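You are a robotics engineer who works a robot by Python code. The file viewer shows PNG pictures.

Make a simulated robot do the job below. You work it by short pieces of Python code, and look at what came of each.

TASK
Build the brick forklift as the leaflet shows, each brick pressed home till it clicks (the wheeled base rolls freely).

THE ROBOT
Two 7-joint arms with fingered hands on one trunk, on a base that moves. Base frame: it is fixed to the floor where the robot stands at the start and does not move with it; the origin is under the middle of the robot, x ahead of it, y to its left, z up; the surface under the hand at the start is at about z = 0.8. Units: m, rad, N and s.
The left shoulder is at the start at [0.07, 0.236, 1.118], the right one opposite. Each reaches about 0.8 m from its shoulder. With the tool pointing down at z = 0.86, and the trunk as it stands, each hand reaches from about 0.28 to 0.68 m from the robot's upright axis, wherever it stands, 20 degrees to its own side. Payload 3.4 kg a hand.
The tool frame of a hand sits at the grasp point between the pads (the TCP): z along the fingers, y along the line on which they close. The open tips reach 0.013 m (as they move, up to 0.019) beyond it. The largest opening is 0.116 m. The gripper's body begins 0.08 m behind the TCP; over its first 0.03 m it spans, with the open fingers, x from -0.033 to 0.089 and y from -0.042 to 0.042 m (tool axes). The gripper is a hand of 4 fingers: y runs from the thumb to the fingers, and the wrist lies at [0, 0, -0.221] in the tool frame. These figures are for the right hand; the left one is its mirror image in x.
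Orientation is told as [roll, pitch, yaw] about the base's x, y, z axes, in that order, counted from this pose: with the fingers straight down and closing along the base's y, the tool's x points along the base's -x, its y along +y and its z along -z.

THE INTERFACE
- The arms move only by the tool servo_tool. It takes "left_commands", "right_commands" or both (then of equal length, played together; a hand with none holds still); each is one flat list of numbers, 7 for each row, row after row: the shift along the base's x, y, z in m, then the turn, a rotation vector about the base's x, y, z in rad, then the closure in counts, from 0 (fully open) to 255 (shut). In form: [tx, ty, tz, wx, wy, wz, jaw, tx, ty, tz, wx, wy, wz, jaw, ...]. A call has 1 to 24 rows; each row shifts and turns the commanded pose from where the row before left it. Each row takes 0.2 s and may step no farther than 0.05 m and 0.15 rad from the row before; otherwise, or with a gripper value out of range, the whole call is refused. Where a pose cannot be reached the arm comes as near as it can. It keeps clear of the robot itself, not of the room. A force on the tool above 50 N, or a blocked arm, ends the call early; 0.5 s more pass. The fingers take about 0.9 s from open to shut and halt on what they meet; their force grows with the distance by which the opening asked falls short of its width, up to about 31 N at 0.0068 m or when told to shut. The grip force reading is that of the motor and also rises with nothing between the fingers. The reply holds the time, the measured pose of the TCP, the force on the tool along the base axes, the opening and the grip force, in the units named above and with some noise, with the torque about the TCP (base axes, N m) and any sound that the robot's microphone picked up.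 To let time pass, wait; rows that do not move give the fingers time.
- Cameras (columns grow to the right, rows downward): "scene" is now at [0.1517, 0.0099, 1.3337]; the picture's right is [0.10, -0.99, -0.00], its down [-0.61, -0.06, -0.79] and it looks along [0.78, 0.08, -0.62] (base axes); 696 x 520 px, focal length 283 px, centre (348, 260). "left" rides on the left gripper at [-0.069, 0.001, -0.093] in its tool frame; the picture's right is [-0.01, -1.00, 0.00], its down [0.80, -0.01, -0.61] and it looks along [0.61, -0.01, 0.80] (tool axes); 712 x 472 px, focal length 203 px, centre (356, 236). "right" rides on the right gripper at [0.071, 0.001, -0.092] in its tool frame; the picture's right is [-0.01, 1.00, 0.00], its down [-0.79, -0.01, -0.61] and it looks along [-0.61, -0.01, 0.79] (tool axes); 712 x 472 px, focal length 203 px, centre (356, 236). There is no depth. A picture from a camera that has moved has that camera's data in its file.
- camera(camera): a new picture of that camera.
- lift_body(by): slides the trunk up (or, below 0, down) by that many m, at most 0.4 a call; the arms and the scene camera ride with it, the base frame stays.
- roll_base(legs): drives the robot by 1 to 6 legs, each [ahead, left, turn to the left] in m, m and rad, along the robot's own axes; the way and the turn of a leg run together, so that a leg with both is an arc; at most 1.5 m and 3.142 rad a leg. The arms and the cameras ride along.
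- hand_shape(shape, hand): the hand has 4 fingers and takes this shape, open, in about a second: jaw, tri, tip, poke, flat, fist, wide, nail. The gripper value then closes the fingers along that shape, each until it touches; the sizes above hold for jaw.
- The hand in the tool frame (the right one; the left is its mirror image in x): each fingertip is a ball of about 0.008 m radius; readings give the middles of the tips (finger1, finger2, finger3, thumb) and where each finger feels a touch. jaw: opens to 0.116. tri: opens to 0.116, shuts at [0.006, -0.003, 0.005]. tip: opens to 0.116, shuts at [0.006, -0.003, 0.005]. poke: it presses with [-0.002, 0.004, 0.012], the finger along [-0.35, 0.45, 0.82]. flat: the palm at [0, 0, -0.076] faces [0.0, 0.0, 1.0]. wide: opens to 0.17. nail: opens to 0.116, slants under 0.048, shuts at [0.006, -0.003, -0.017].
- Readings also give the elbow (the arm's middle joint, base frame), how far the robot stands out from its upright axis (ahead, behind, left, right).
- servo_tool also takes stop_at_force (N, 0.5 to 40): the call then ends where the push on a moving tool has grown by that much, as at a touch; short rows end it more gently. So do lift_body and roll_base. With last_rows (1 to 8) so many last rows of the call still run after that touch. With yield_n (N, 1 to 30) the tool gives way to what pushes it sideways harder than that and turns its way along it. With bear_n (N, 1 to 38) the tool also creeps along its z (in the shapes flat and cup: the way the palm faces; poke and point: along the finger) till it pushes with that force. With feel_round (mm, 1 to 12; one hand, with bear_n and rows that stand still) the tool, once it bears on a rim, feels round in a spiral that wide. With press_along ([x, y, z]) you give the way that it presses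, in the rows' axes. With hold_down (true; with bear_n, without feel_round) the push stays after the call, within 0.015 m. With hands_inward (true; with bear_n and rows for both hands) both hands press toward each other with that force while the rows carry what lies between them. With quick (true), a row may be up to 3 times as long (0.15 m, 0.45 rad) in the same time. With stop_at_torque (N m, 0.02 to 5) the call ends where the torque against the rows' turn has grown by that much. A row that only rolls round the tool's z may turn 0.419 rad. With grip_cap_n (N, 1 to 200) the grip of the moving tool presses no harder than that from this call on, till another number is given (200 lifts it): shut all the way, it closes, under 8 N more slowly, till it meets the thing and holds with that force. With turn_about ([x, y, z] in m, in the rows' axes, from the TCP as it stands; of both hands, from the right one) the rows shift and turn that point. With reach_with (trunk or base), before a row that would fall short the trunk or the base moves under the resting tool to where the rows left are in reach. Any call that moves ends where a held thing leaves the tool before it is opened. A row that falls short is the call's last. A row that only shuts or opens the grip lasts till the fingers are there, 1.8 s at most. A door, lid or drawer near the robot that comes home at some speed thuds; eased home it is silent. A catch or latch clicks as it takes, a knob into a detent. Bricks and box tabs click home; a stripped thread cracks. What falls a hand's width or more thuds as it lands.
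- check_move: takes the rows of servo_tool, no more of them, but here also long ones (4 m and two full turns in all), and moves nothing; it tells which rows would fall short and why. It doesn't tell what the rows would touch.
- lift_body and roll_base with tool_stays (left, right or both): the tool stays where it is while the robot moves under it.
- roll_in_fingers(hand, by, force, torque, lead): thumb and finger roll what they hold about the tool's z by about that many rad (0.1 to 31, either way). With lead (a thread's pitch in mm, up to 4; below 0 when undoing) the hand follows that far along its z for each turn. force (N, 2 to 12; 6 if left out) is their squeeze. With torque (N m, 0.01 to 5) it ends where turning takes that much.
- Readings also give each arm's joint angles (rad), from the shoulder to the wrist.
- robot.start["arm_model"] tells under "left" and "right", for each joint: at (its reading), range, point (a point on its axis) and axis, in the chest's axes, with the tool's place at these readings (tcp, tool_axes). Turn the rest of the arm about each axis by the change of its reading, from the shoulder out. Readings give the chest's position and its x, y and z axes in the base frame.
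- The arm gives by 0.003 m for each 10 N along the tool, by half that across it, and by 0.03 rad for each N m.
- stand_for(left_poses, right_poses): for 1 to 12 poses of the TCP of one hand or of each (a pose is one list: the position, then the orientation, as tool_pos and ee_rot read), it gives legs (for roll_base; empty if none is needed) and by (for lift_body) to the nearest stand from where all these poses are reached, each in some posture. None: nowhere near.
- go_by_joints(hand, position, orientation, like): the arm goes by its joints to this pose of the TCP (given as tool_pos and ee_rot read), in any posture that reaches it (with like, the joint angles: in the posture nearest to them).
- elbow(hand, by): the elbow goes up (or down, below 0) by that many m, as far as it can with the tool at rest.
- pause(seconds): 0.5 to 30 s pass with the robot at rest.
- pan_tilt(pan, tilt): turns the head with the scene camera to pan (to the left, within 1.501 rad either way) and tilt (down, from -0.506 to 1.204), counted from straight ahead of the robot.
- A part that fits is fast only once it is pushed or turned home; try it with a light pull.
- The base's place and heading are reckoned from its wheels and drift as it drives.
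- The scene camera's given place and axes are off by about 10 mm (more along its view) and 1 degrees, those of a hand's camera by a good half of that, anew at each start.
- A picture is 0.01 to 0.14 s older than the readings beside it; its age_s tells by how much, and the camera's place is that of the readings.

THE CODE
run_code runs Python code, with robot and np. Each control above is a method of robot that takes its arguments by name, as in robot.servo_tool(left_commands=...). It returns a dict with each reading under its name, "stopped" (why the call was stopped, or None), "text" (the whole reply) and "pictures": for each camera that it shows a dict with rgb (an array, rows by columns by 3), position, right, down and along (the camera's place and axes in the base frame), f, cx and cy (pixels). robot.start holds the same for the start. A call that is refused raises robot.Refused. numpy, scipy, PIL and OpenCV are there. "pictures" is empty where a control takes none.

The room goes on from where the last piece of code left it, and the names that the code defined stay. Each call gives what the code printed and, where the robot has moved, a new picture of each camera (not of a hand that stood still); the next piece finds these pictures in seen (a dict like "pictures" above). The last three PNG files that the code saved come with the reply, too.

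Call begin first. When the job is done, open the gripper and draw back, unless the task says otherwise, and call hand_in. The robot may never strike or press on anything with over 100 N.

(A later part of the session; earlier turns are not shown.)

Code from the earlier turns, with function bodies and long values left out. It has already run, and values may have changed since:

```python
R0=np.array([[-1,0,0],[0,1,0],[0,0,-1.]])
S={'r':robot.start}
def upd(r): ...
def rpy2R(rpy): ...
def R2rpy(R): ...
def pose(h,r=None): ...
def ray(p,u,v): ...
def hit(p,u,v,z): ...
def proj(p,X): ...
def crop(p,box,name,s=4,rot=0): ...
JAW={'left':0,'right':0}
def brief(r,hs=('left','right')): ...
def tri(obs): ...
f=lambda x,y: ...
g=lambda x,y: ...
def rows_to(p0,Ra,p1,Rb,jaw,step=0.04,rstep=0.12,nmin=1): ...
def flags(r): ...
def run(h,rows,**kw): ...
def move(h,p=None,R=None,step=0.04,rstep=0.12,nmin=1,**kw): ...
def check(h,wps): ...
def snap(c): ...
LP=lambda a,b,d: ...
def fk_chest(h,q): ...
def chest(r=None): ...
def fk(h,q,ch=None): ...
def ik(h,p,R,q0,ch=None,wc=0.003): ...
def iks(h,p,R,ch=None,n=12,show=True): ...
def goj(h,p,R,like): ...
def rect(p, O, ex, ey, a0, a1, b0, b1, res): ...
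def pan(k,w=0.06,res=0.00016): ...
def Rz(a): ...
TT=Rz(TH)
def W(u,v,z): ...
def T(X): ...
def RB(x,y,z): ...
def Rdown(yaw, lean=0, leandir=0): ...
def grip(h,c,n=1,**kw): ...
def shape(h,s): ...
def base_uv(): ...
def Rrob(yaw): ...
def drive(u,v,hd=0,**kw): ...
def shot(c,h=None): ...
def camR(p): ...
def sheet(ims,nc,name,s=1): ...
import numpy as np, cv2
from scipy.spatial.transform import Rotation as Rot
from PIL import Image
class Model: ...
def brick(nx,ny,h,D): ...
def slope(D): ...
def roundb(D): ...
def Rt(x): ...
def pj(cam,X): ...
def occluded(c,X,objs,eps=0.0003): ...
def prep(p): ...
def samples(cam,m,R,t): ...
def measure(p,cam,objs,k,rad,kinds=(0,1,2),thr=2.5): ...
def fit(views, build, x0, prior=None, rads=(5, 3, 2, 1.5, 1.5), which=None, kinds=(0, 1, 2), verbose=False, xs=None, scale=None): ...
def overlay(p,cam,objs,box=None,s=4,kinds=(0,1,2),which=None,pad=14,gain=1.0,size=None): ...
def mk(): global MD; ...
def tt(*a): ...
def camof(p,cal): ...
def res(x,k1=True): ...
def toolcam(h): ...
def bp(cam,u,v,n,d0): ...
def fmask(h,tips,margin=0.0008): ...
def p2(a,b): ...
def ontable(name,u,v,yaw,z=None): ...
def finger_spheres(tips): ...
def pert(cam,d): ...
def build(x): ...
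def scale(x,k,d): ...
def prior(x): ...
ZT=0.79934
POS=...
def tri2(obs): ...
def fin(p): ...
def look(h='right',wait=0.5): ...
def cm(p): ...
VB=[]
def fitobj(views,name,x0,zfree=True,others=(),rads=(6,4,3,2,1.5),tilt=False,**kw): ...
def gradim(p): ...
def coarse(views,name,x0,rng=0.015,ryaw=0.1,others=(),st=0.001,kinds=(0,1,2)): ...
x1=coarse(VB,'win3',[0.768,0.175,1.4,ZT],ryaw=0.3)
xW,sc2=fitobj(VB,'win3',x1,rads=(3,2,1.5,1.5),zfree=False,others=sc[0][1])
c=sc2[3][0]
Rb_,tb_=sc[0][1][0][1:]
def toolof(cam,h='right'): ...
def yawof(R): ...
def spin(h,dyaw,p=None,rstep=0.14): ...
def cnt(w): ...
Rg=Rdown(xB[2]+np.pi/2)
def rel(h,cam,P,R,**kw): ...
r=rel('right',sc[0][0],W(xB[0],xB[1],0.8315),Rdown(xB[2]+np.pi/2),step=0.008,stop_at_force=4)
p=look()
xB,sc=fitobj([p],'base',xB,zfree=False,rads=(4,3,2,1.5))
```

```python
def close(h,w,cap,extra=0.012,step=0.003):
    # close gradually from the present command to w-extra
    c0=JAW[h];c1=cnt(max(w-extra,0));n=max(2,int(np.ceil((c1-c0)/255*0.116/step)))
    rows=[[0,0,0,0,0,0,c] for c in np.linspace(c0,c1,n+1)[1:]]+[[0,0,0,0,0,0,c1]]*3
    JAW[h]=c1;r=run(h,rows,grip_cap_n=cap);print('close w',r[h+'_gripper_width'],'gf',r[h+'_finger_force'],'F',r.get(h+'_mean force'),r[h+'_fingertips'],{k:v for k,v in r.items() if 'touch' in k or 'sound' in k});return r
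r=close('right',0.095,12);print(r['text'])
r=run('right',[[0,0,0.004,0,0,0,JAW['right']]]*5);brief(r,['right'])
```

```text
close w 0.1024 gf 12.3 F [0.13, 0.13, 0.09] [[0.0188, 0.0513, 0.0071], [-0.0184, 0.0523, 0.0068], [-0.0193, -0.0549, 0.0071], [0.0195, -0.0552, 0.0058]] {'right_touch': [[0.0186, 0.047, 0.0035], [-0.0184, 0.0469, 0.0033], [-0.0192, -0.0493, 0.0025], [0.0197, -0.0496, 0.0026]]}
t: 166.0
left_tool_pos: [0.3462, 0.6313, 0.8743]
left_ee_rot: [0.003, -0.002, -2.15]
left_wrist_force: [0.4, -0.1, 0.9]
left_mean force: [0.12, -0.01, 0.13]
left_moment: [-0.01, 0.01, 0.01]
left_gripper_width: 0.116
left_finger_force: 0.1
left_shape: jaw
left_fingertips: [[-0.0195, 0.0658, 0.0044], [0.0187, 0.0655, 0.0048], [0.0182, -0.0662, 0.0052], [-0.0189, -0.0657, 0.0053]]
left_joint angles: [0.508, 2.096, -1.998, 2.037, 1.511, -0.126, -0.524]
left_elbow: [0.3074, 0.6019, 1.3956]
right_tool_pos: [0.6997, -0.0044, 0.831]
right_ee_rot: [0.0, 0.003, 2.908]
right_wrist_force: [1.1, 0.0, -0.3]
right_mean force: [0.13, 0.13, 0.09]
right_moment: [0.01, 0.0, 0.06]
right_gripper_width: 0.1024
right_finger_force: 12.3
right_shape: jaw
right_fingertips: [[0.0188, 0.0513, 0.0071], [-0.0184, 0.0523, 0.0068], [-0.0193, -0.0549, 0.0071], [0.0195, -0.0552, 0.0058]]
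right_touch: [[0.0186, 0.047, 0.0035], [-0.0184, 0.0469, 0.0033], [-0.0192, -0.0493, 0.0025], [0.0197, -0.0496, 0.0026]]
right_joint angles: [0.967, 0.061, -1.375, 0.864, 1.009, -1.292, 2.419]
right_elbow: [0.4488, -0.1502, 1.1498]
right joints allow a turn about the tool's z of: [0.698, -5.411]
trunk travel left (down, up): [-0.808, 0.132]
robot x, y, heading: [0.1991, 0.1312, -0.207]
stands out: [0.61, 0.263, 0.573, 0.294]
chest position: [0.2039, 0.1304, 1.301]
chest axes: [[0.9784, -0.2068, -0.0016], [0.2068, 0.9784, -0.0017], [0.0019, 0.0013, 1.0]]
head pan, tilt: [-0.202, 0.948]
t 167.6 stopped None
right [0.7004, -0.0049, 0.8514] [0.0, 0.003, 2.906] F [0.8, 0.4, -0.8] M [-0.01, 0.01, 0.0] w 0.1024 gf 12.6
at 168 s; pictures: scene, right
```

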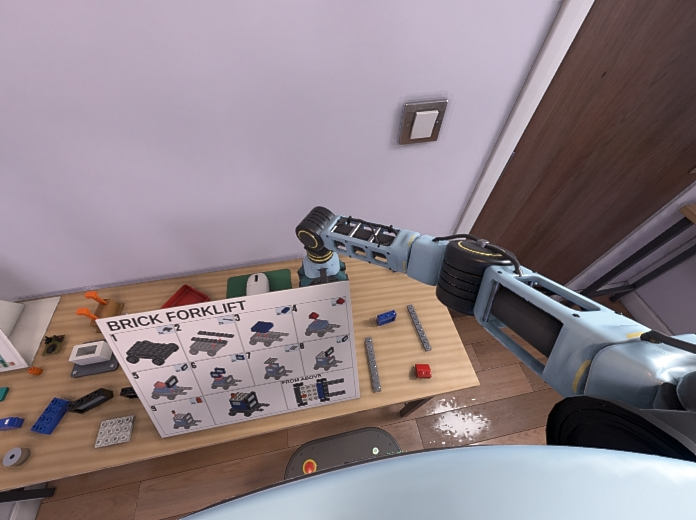

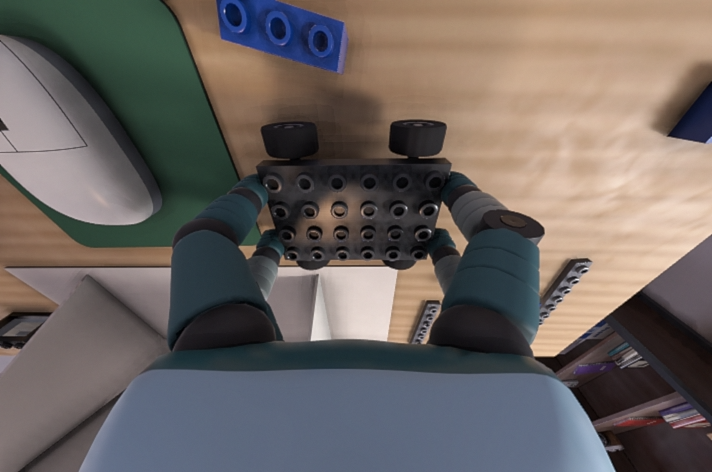

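```python
def fitheld(p,name,R,t,rads=(4,3,2,1.5,1.5),others=(),sp=0.003,sr=0.05,**kw):
    # pose of a held object in the tool frame
    tc=toolcam(p['cam'])
    def build(x): return [(tc,[(MD[name],Rot.from_rotvec(x[3:]).as_matrix()@R,t+x[:3])]+list(others))]
    x,info=fit([p],build,np.zeros(6),lambda x:np.r_[x[:3]/sp,x[3:]/sr],rads=rads,which=[0],**kw)
    o=build(x)[0][1][0];print('held',name,'t',o[2]*1000,'rot vs guess',x[3:],'sd',info['sd']*1000,'n %d med %.2f inl %.2f'%(info['n'],info['med'],info['inl']))
    return o[1],o[2],build(x)[0]
tp,tR=toolof(sc[0][0]);_,Ro,to=sc[0][1][0]
p=look();Rh,th,s1=fitheld(p,'base',tR.T@Ro,tR.T@(to-tp))
move('right',W(0.686,0.138,0.885),step=0.01);move('right',W(0.685,0.025,0.885),step=0.015)
spin('right',np.pi/2+0.024,rstep=0.1)
p=look();Rh,th,s1=fitheld(p,'base',Rh,th)
tp,tR=toolof(cm(p));print(T(tp+tR@th),Rot.from_matrix(TT.T@tR@Rh).as_rotvec())
```

```text
held base t [ 1.9478 -1.0567 10.242 ] rot vs guess [-0.0018 -0.0042 -0.0008] sd [0.1092 0.0618 0.1459 4.1008 3.8063 2.1484] n 443 med 0.23 inl 0.85
held base t [ 2.0156 -1.1083 10.1984] rot vs guess [0.0013 0.0007 0.    ] sd [0.1039 0.0587 0.1382 4.0064 3.7607 2.1637] n 440 med 0.23 inl 0.87
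[0.6842 0.0266 0.8751] [0.0033 0.0117 3.1363]
at 176 s; pictures: scene, right
```

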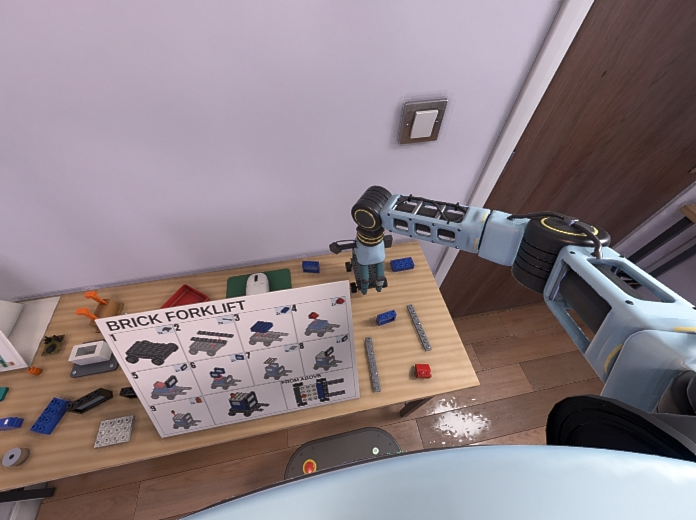

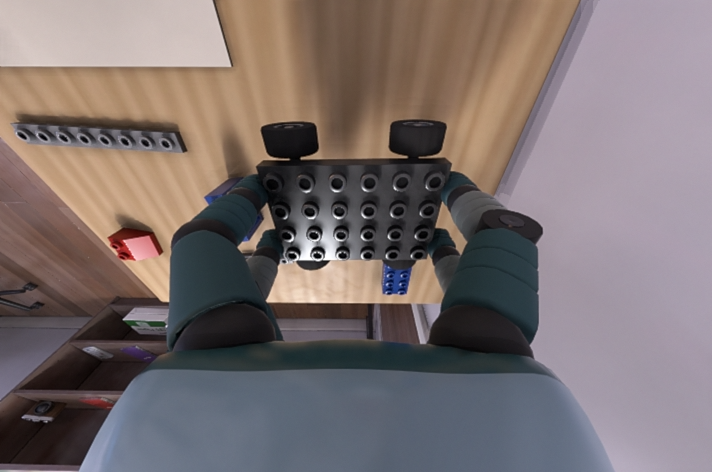

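```python
def dz(h,d,step=0.005,**kw):
    n=max(1,int(np.ceil(abs(d)/step)));return run(h,[[0,0,d/n,0,0,0,JAW[h]]]*n,**kw)
def release(h,w,step=0.002):
    c0=JAW[h];c1=cnt(w);n=max(2,int(np.ceil(abs(c1-c0)/255*0.116/step)));JAW[h]=c1
    return run(h,[[0,0,0,0,0,0,c] for c in np.linspace(c0,c1,n+1)[1:]]+[[0,0,0,0,0,0,c1]]*2)
dz('right',-0.049,0.008)
r=dz('right',-0.008,0.0007,stop_at_force=2.5);brief(r,['right'])
r=upd(robot.pause(seconds=1));print(r['right_mean force'],r['right_tool_pos'])
release('right',0.116)
p=look();xB,sc=fitobj([p],'base',[0.6842,0.0266,0,0.8211],zfree=True,rads=(4,3,2,1.5))
p=look(wait=2);xB,sc=fitobj([p],'base',xB,zfree=True,rads=(4,3,2,1.5))
```

```text
! stopped in row 8 (right hand): the force on the tool changed by as much as was asked; the commanded pose now lies on the row's line, as far along as the tool got []
t 179.7 stopped stopped in row 8 (right hand): the force on the tool changed by as much as was asked; the commanded pose now lies on the row's line, as far along as the tool got
right [0.675, -0.1156, 0.8325] [-0.003, -0.002, -1.786] F [0.4, -0.6, 0.1] M [-0.01, -0.04, -0.02] w 0.1022 gf 11.9
[0.1, -0.28, -0.21] [0.6749, -0.1155, 0.8326]
base u,v,yaw,z [ 0.6842  0.0277 -0.0033  0.8211] tilt [0. 0.] n 525 med 0.22 inl 0.87
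base u,v,yaw,z [ 0.6842  0.0277 -0.0036  0.8211] tilt [-0.  0.] n 531 med 0.23 inl 0.87
at 188 s; pictures: scene, right
```

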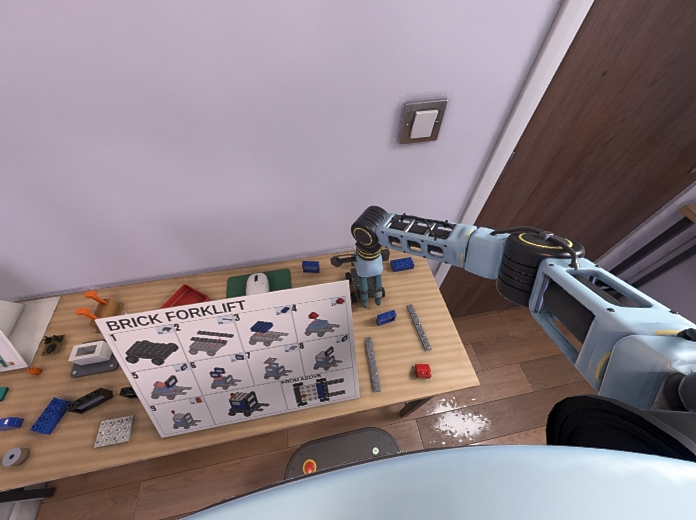

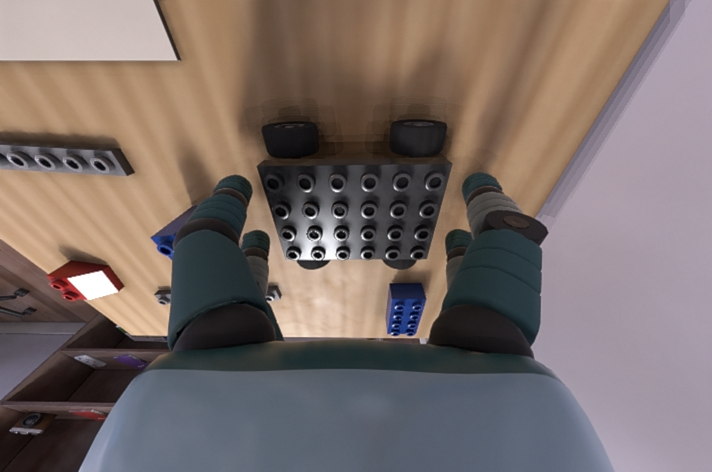

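```python
dz('right',0.07,0.01)
move('right',W(0.62,-0.04,0.91));spin('right',0-yawof(pose('right')[1]))
V=[]
for (u,v,z,yaw) in [(0.60,-0.03,0.89,0),(0.52,-0.01,0.89,0),(0.5,-0.01,0.9,0.9)]:
    move('right',W(u,v,z),Rdown(yaw));V.append(look())
for k,n in [('plateA','plate'),('plateB','plate'),('win3a','win3'),('red','red')]:
    x1=coarse(V,n,np.r_[POS[k][:3],ZT],ryaw=0.04);x1,sc=fitobj(V,n,x1,zfree=False,rads=(3,2,1.5));print(k,x1[:3]-POS[k][:3]);POS[k]=x1
sheet(V,2,'a.png',1.2)
```

```text
plate u,v,yaw,z [ 0.5379 -0.0813  0.0545  0.7993] tilt [0. 0.] n 888 med 0.23 inl 0.79
plateA [-0.0003  0.0003 -0.001 ]
plate u,v,yaw,z [ 0.4725  0.0573 -0.0759  0.7993] tilt [0. 0.] n 761 med 0.14 inl 0.94
plateB [-0.0004 -0.0001 -0.0043]
win3 u,v,yaw,z [ 0.5713 -0.0023  1.6941  0.7993] tilt [ 0. -0.] n 584 med 0.28 inl 0.73
win3a [-0.0001  0.      0.0005]
red u,v,yaw,z [ 0.4315 -0.0524 -0.2327  0.7993] tilt [0. 0.] n 307 med 0.17 inl 0.87
red [-0.0003  0.0005 -0.0009]
at 199 s; pictures: scene, right, a.png
```

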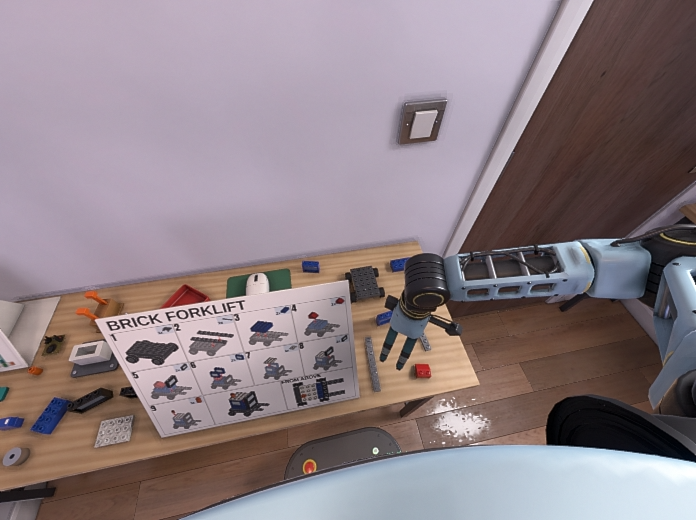

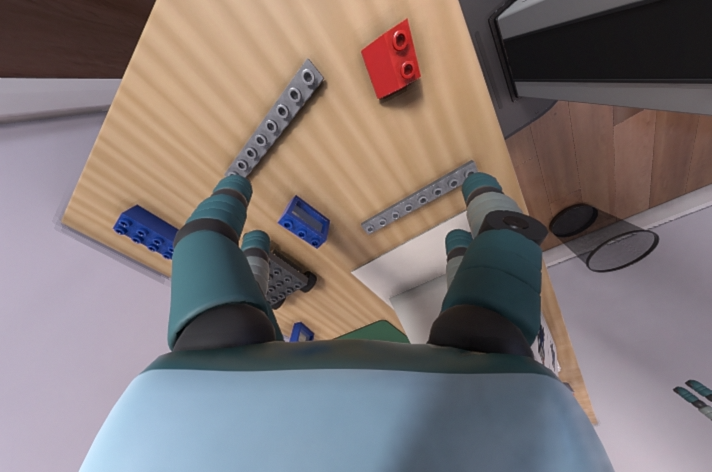

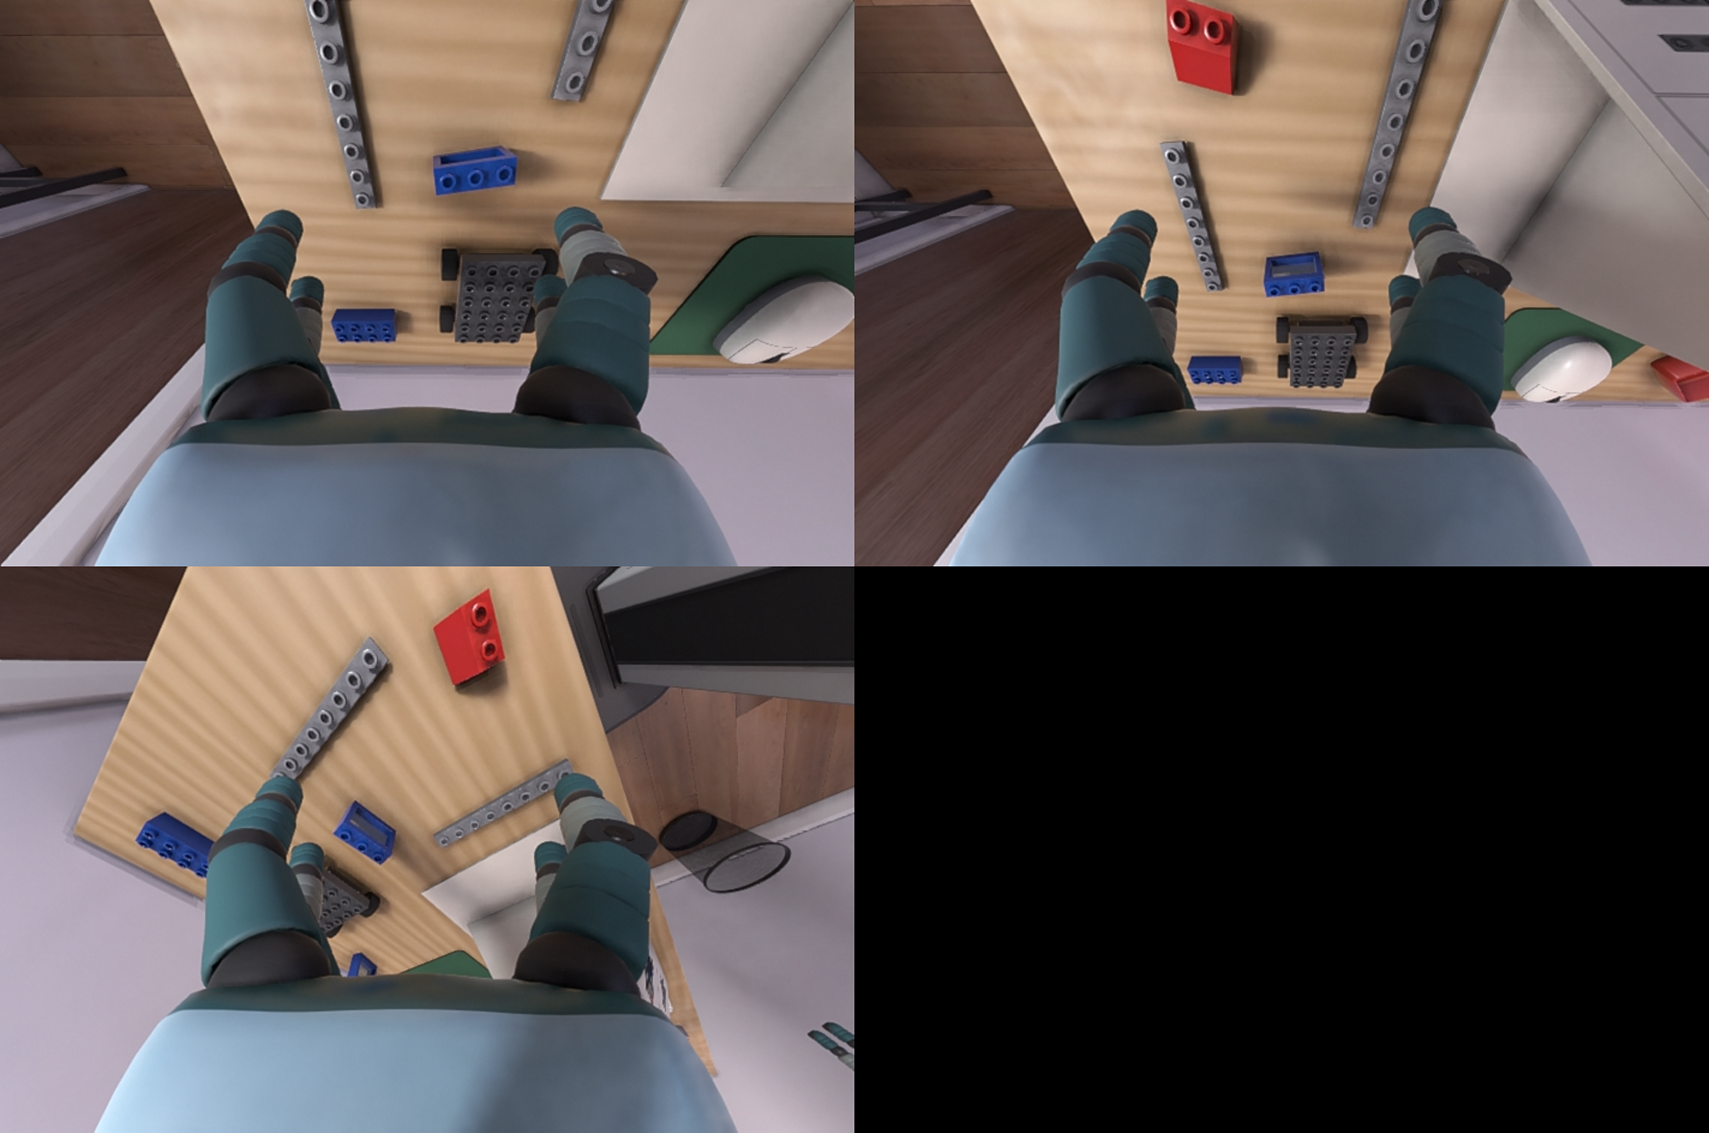

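```python
def objpt(x,lx=0,ly=0,lz=0): return W(x[0],x[1],x[3])+TT@Rz(x[2])@np.array([lx,ly,lz])
move('right',W(0.52,-0.07,0.9));release('right',0.03,step=0.02)
xa=POS['plateA'];spin('right',xa[2]-np.pi-yawof(pose('right')[1]))
GOFF=0.0405
move('right',objpt(xa,-GOFF,0,0.045),Rdown(xa[2]+np.pi),step=0.015)
p=look();xa,sc=fitobj([p],'plate',xa,zfree=False,rads=(3,2,1.5));print(S['r']['right_joint angles'])
r=rel('right',sc[0][0],objpt(xa,-GOFF,0,0.019),Rdown(xa[2]+np.pi),step=0.008)
p=look();xa,sc=fitobj([p],'plate',xa,zfree=False,rads=(3,2,1.5));tp,tR=toolof(sc[0][0]);print('tool in plate frame',(TT@Rz(xa[2])).T@(tp-objpt(xa)),Rot.from_matrix(tR@Rdown(xa[2]+np.pi).T).as_rotvec())
r=rel('right',sc[0][0],objpt(xa,-GOFF,0,0.017),Rdown(xa[2]+np.pi),step=0.008)
r=dz('right',-0.007,0.0006,stop_at_force=2.5);brief(r,['right'])
p=look();xa,sc=fitobj([p],'plate',xa,zfree=False,rads=(3,2,1.5));tp,tR=toolof(sc[0][0]);print('tool in plate frame',(TT@Rz(xa[2])).T@(tp-objpt(xa)),Rot.from_matrix(tR@Rdown(xa[2]+np.pi).T).as_rotvec(),S['r']['right_mean force'],S['r'].get('right_touch'))
Image.fromarray(overlay(p,*sc[0],size=(1000,1000),pad=60,gain=1.2)).save('a.png')
```

```text
plate u,v,yaw,z [ 0.5374 -0.0821  0.052   0.7993] tilt [ 0. -0.] n 324 med 0.25 inl 0.87
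[0.726, 1.143, -1.461, 2.053, 0.92, -1.168, 2.541]
plate u,v,yaw,z [ 0.5394 -0.0809  0.0548  0.7993] tilt [0. 0.] n 240 med 0.23 inl 0.91
tool in plate frame [-0.0401  0.0011  0.0198] [ 0.004  -0.0052  0.0002]
  ! stopped in row 7 (right hand): the force on the tool changed by as much as was asked; the commanded pose now lies on the row's line, as far along as the tool got []
t 217.8 stopped stopped in row 7 (right hand): the force on the tool changed by as much as was asked; the commanded pose now lies on the row's line, as far along as the tool got
right [0.4715, -0.1844, 0.8148] [-0.004, 0.002, 2.989] F [0.9, 0.3, 0.4] M [0.0, 0.01, 0.01] w 0.0307 gf 0.0
plate u,v,yaw,z [ 0.54   -0.0811  0.0536  0.7993] tilt [ 0. -0.] n 312 med 0.23 inl 0.92
tool in plate frame [-0.041  -0.0007  0.0147] [ 0.0058 -0.0042  0.0005] [-0.2, 0.11, 0.22] None
at 218 s; pictures: scene, right, a.png
```

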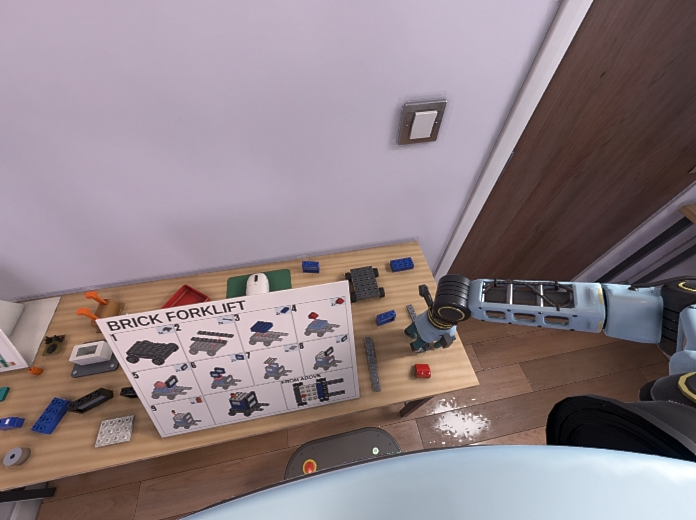

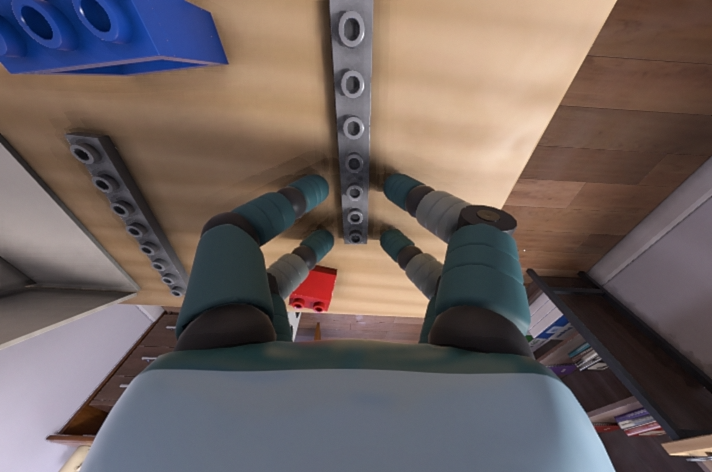

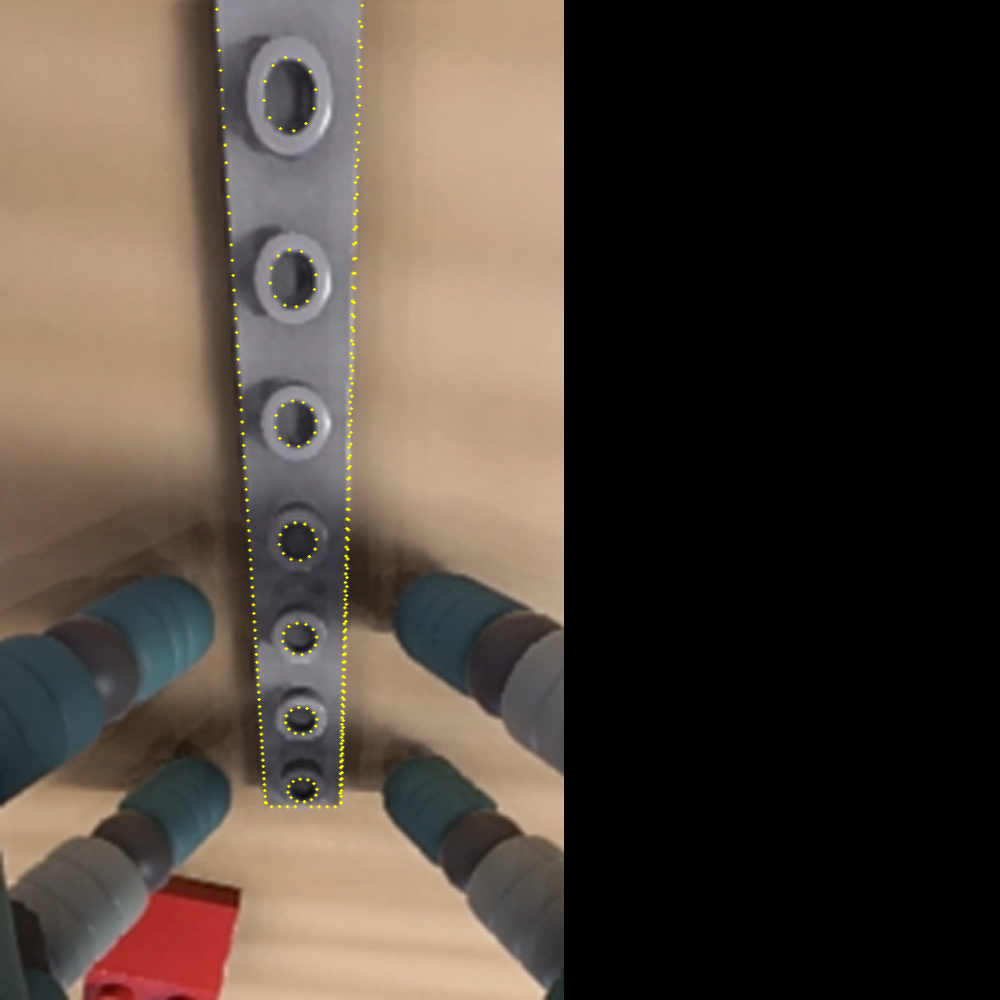

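```python
tp,tR=toolof(sc[0][0]);_,Ro,to=sc[0][1][0];Rh0,th0=tR.T@Ro,tR.T@(to-tp);print(th0)
dz('right',-0.0005)
r=close('right',0.0155,10,extra=0.0155)
r=dz('right',0.02,0.004);brief(r,['right'])
p=look();Rh,th,s1=fitheld(p,'plate',Rh0,th0);print(S['r']['right_fingertips'],S['r'].get('right_touch'))
Image.fromarray(overlay(p,*s1,size=(1000,1000),pad=60,gain=1.2)).save('a.png')
```

```text
[ 0.0409 -0.0006  0.0148]
close w 0.015 gf 5.5 F [0.23, -0.08, 2.3] [[0.0193, 0.0101, 0.0026], [-0.0194, 0.0108, 0.0026], [-0.0196, -0.0112, 0.0039], [0.0193, -0.0139, 0.0031]] {'right_touch': [[0.0177, 0.0054, 0.0068], [-0.0179, 0.0074, 0.0067], [-0.018, -0.0072, 0.0082], [0.0182, -0.009, 0.0082]]}
  ! stopped in row 5 (right hand): the held thing left the tool; the commanded pose is now the measured one []
t 223.2 stopped stopped in row 5 (right hand): the held thing left the tool; the commanded pose is now the measured one
right [0.471, -0.1864, 0.8233] [-0.006, 0.001, 2.988] F [-0.5, 0.5, -0.5] M [0.0, 0.04, 0.0] w 0.0001 gf 2.2
held plate t [41.6232 -0.6349 14.3222] rot vs guess [-0.0145 -0.0107 -0.0049] sd [ 0.3028  0.1822  0.8427 26.1746 22.3943  2.9092] n 120 med 0.40 inl 0.63
[[0.0192, 0.005, 0.0041], [-0.019, 0.0059, 0.0035], [-0.0188, -0.0047, 0.0052], [0.0193, -0.0064, 0.0036]] None
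at 224 s; pictures: scene, right, a.png
```

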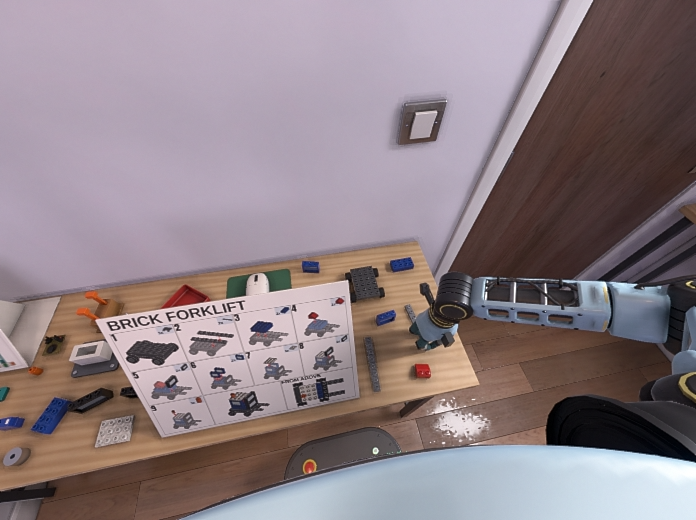

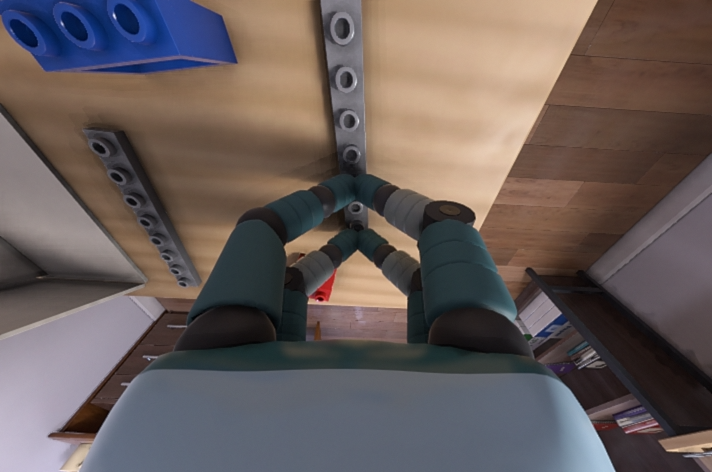

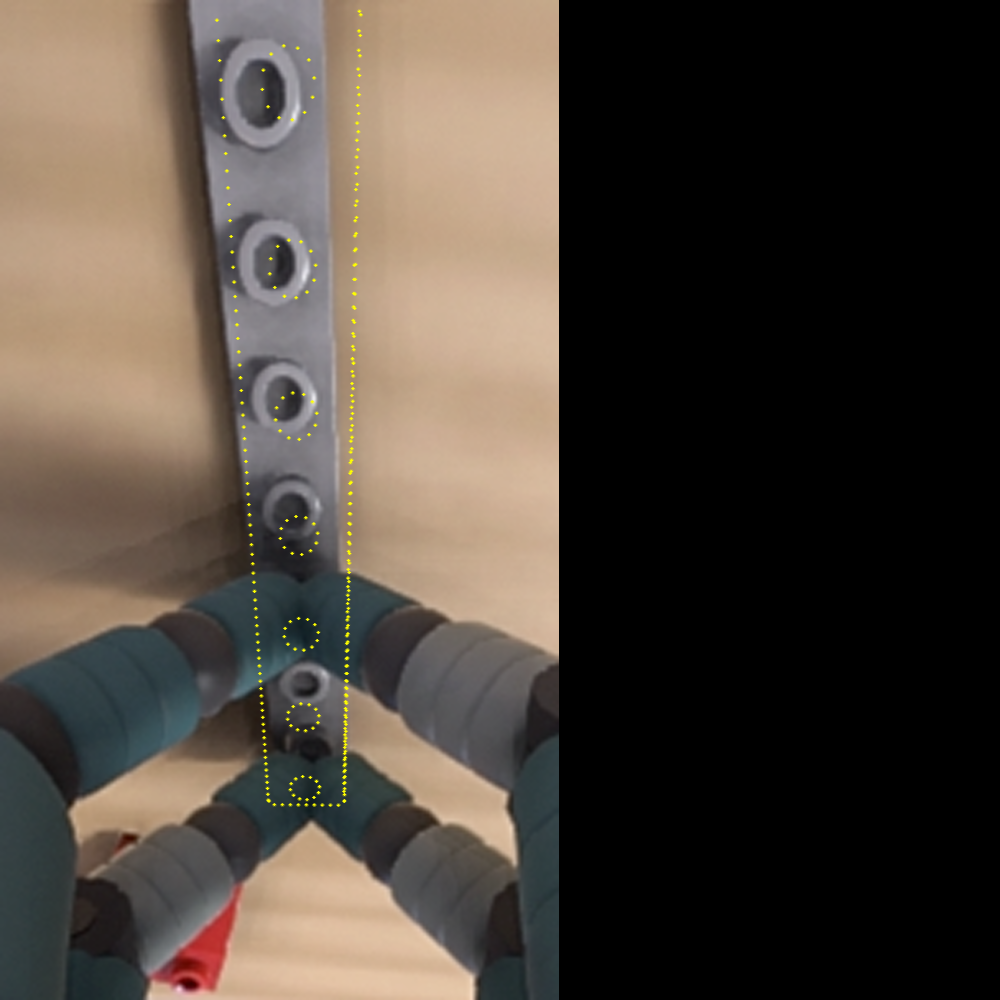

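```python
dz('right',0.008);release('right',0.028,step=0.01)
p=look();xa=coarse([p],'plate',xa,rng=0.008,ryaw=0.12);xa,sc=fitobj([p],'plate',xa,zfree=False,rads=(3,2,1.5))
def inframe(x,cam,Rg,h='right'):
    tp,tR=toolof(cam,h);print('tool in obj frame',1000*(TT@Rz(x[2])).T@(tp-objpt(x)),Rot.from_matrix(tR@Rg.T).as_rotvec())
def inhand(s,h='right'):
    tp,tR=toolof(s[0],h);_,Ro,to=s[1][0];return tR.T@Ro,tR.T@(to-tp)
GOFF=0.039
r=rel('right',sc[0][0],objpt(xa,-GOFF,0,0.018),Rdown(xa[2]+np.pi),step=0.005)
p=look();xa,sc=fitobj([p],'plate',xa,zfree=False,rads=(3,2,1.5));inframe(xa,sc[0][0],Rdown(xa[2]+np.pi))
r=rel('right',sc[0][0],objpt(xa,-GOFF,0,0.0155),Rdown(xa[2]+np.pi),step=0.005)
r=run('right',[[0,0,0,0,0,0,JAW['right']]]*8,bear_n=4);brief(r,['right']);print(r['right_fingertips'],r.get('right_touch'),r.get('right_mean force'))
p=look();xa,sc=fitobj([p],'plate',xa,zfree=False,rads=(3,2,1.5));inframe(xa,sc[0][0],Rdown(xa[2]+np.pi));print(S['r']['right_mean force'],S['r']['right_fingertips'])
```

```text
plate u,v,yaw,z [ 0.5401 -0.0802  0.105   0.7993] tilt [ 0. -0.] n 315 med 0.21 inl 0.94
plate u,v,yaw,z [ 0.5384 -0.0797  0.1043  0.7993] tilt [ 0. -0.] n 243 med 0.21 inl 0.93
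tool in obj frame [-38.9898   0.7027  18.4212] [0.0027 0.0019 0.0002]
t 231.4 stopped None
right [0.4754, -0.1855, 0.8141] [-0.004, 0.005, 3.039] F [-0.2, 0.9, 5.7] M [0.14, 0.1, -0.02] w 0.0281 gf 0.2
[[0.0188, 0.0217, 0.0055], [-0.0185, 0.0225, 0.004], [-0.0187, -0.021, 0.005], [0.0188, -0.0222, 0.0049]] [None, None, [-0.0189, -0.0226, 0.0132], None] [0.55, -0.05, 3.36]
plate u,v,yaw,z [ 0.5405 -0.0797  0.1066  0.7993] tilt [-0. -0.] n 316 med 0.24 inl 0.90
tool in obj frame [-38.9403  -0.1143  14.5641] [ 0.0029 -0.0045 -0.0004]
[-0.08, 0.36, 5.61] [[0.0188, 0.0217, 0.0055], [-0.0185, 0.0225, 0.004], [-0.0194, -0.0219, 0.0049], [0.0188, -0.0222, 0.0049]]
at 232 s; pictures: scene, right
```

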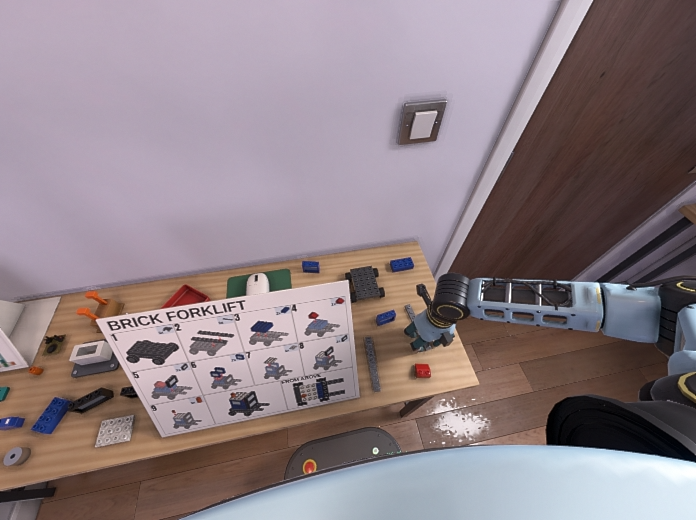

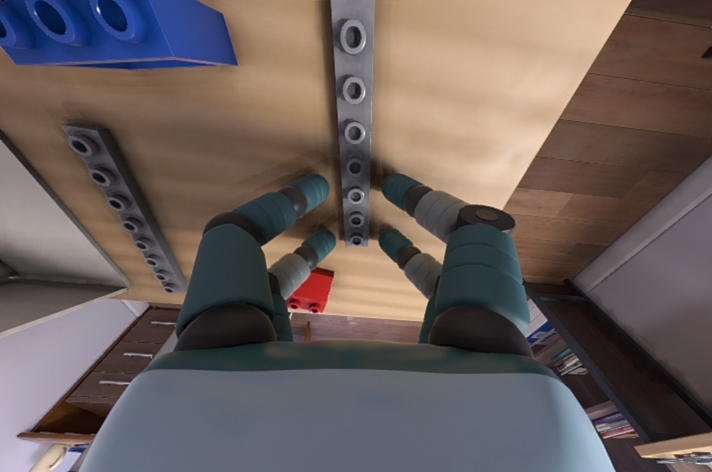

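```python
Rh0,th0=inhand(sc[0])
def tinfo(h='right'):
    r=S['r'];print('w',r[h+'_gripper_width'],'gf',r[h+'_finger_force'],'F',r.get(h+'_mean force',r[h+'_wrist_force']),'M',r[h+'_moment'],'z',r[h+'_tool_pos'][2]);print('  tips',r[h+'_fingertips']);print('  touch',r.get(h+'_touch'))
JAW['right']=255
r=run('right',[[0,0,0,0,0,0,255]]*6,bear_n=3,grip_cap_n=4);tinfo()
r=run('right',[[0,0,0,0,0,0,255]]*8,bear_n=4);tinfo()
p=look();tinfo();Rh,th,s1=fitheld(p,'plate',Rh0,th0)
Image.fromarray(overlay(p,*s1,box=(270,120,440,280),size=(1000,1000),gain=1.3)).save('a.png')
```

```text
w 0.0099 gf 4.0 F [0.06, 0.93, 4.16] M [-0.02, 0.01, -0.04] z 0.8145
  tips [[0.0189, 0.0114, 0.0035], [-0.0191, 0.0132, 0.0036], [-0.0191, -0.0111, 0.0038], [0.0188, -0.0099, 0.0044]]
  touch [[0.0191, 0.0081, 0.009], [-0.0192, 0.0079, 0.0084], [-0.0192, -0.0075, 0.0079], [0.019, -0.007, 0.0086]]
w 0.0096 gf 4.0 F [0.09, 1.17, 4.44] M [0.04, -0.04, 0.01] z 0.815
  tips [[0.0195, 0.0119, 0.0035], [-0.0195, 0.0118, 0.0024], [-0.0191, -0.0111, 0.0038], [0.0188, -0.0099, 0.0044]]
  touch [[0.0185, 0.0068, 0.0093], [-0.0191, 0.0067, 0.0079], [-0.019, -0.0069, 0.008], [0.0186, -0.0081, 0.01]]
w 0.0096 gf 4.4 F [-0.04, 1.39, 4.63] M [-0.01, -0.03, 0.01] z 0.815
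  tips [[0.0195, 0.0119, 0.0035], [-0.0195, 0.0118, 0.0024], [-0.0191, -0.0111, 0.0038], [0.0188, -0.0099, 0.0044]]
  touch [[0.018, 0.0064, 0.0095], [-0.0192, 0.0067, 0.0079], [-0.0192, -0.0071, 0.0083], [0.0191, -0.0073, 0.0088]]
held plate t [38.5885  0.1841 16.7792] rot vs guess [-0.0126 -0.0022  0.0018] sd [ 0.121   0.0983  0.3468 14.1682  9.043   1.6452] n 234 med 0.26 inl 0.91
at 236 s; pictures: scene, right, a.png
```

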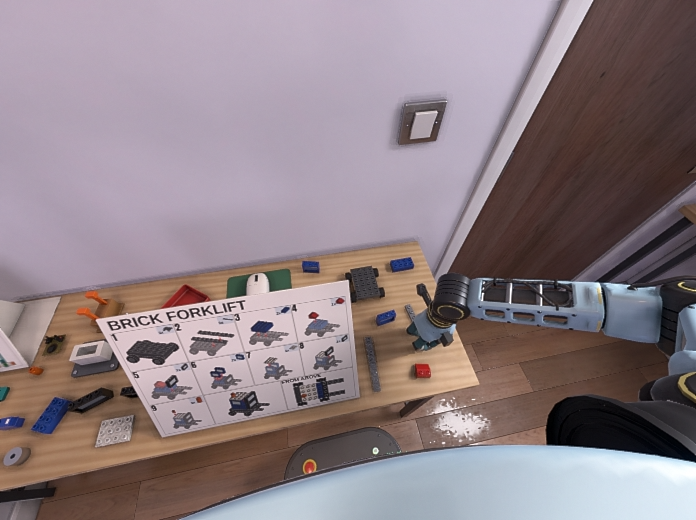

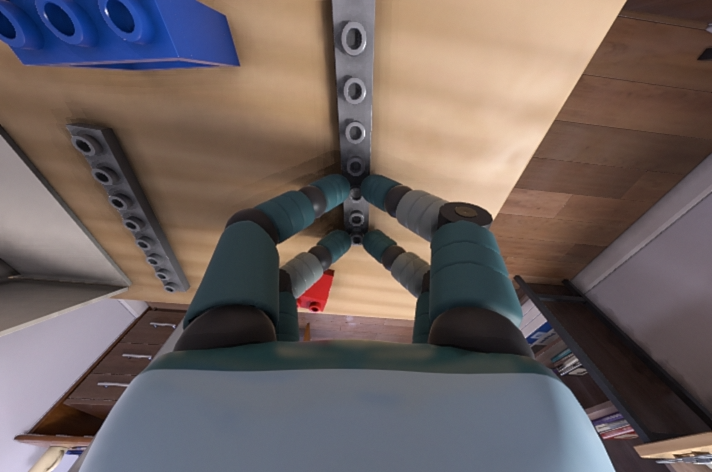

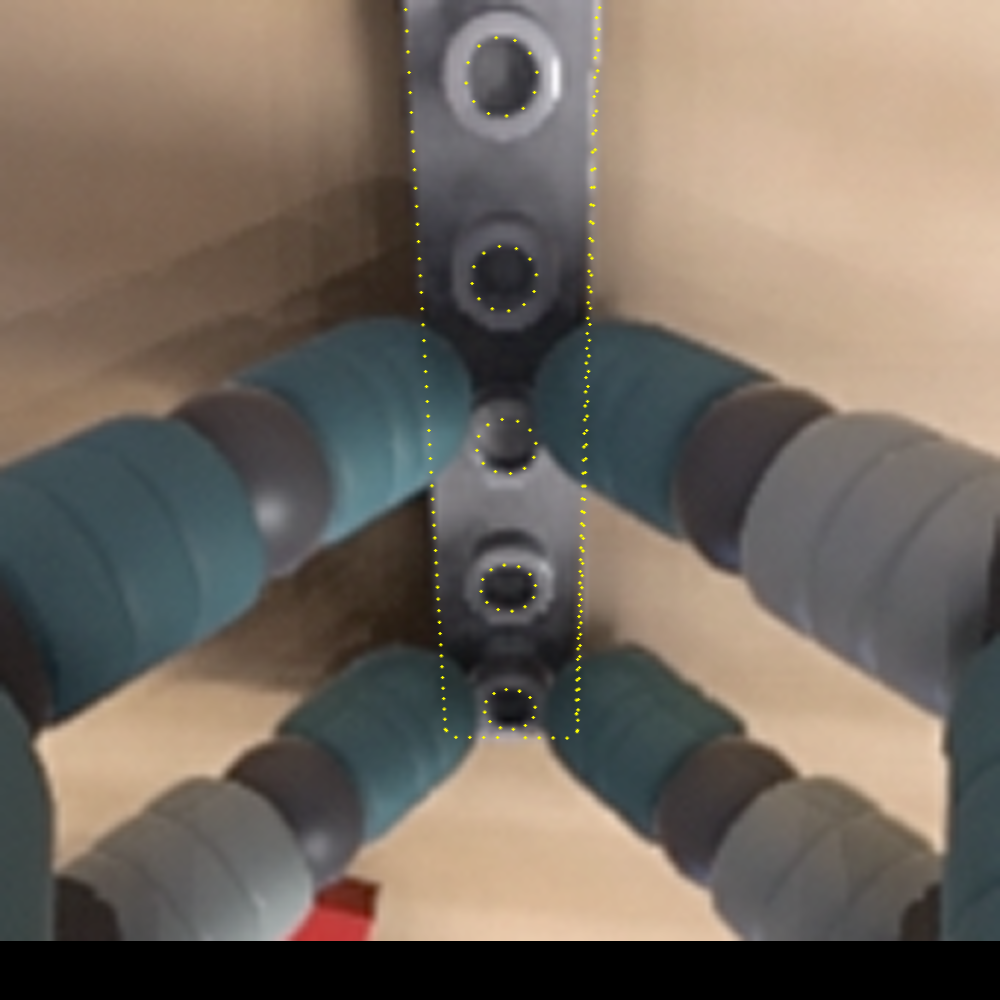

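```python
r=dz('right',0.008,0.002);tinfo()
p=look();tinfo();Rh,th,s1=fitheld(p,'plate',Rh,th)
Image.fromarray(overlay(p,*s1,box=(270,0,440,280),size=(1000,1000),gain=1.3)).save('a.png')
```

```text
! stopped in row 4 (right hand): the held thing left the tool; the commanded pose is now the measured one []
w 0.0051 gf 4.1 F [-0.6, 0.7, 0.3] M [0.01, 0.01, 0.01] z 0.8214
  tips [[0.0188, 0.0071, 0.003], [-0.0185, 0.0081, 0.0036], [-0.0197, -0.0056, 0.0024], [0.0189, -0.0077, 0.0031]]
  touch None
w 0.0 gf 4.3 F [0.4, -0.37, 1.52] M [-0.04, 0.04, 0.02] z 0.8214
  tips [[0.0188, 0.0072, 0.0059], [-0.0189, 0.0075, 0.0047], [-0.0189, -0.0056, 0.0051], [0.0189, -0.0063, 0.0046]]
  touch [None, [-0.0189, 0.0046, 0.0095], [-0.0189, -0.0026, 0.0103], None]
held plate t [37.8358  0.139  22.7604] rot vs guess [ 0.0052  0.0078 -0.0131] sd [ 0.1509  0.1005  0.4266 14.796  12.9372  1.8527] n 211 med 0.23 inl 0.92
at 238 s; pictures: scene, right, a.png
```

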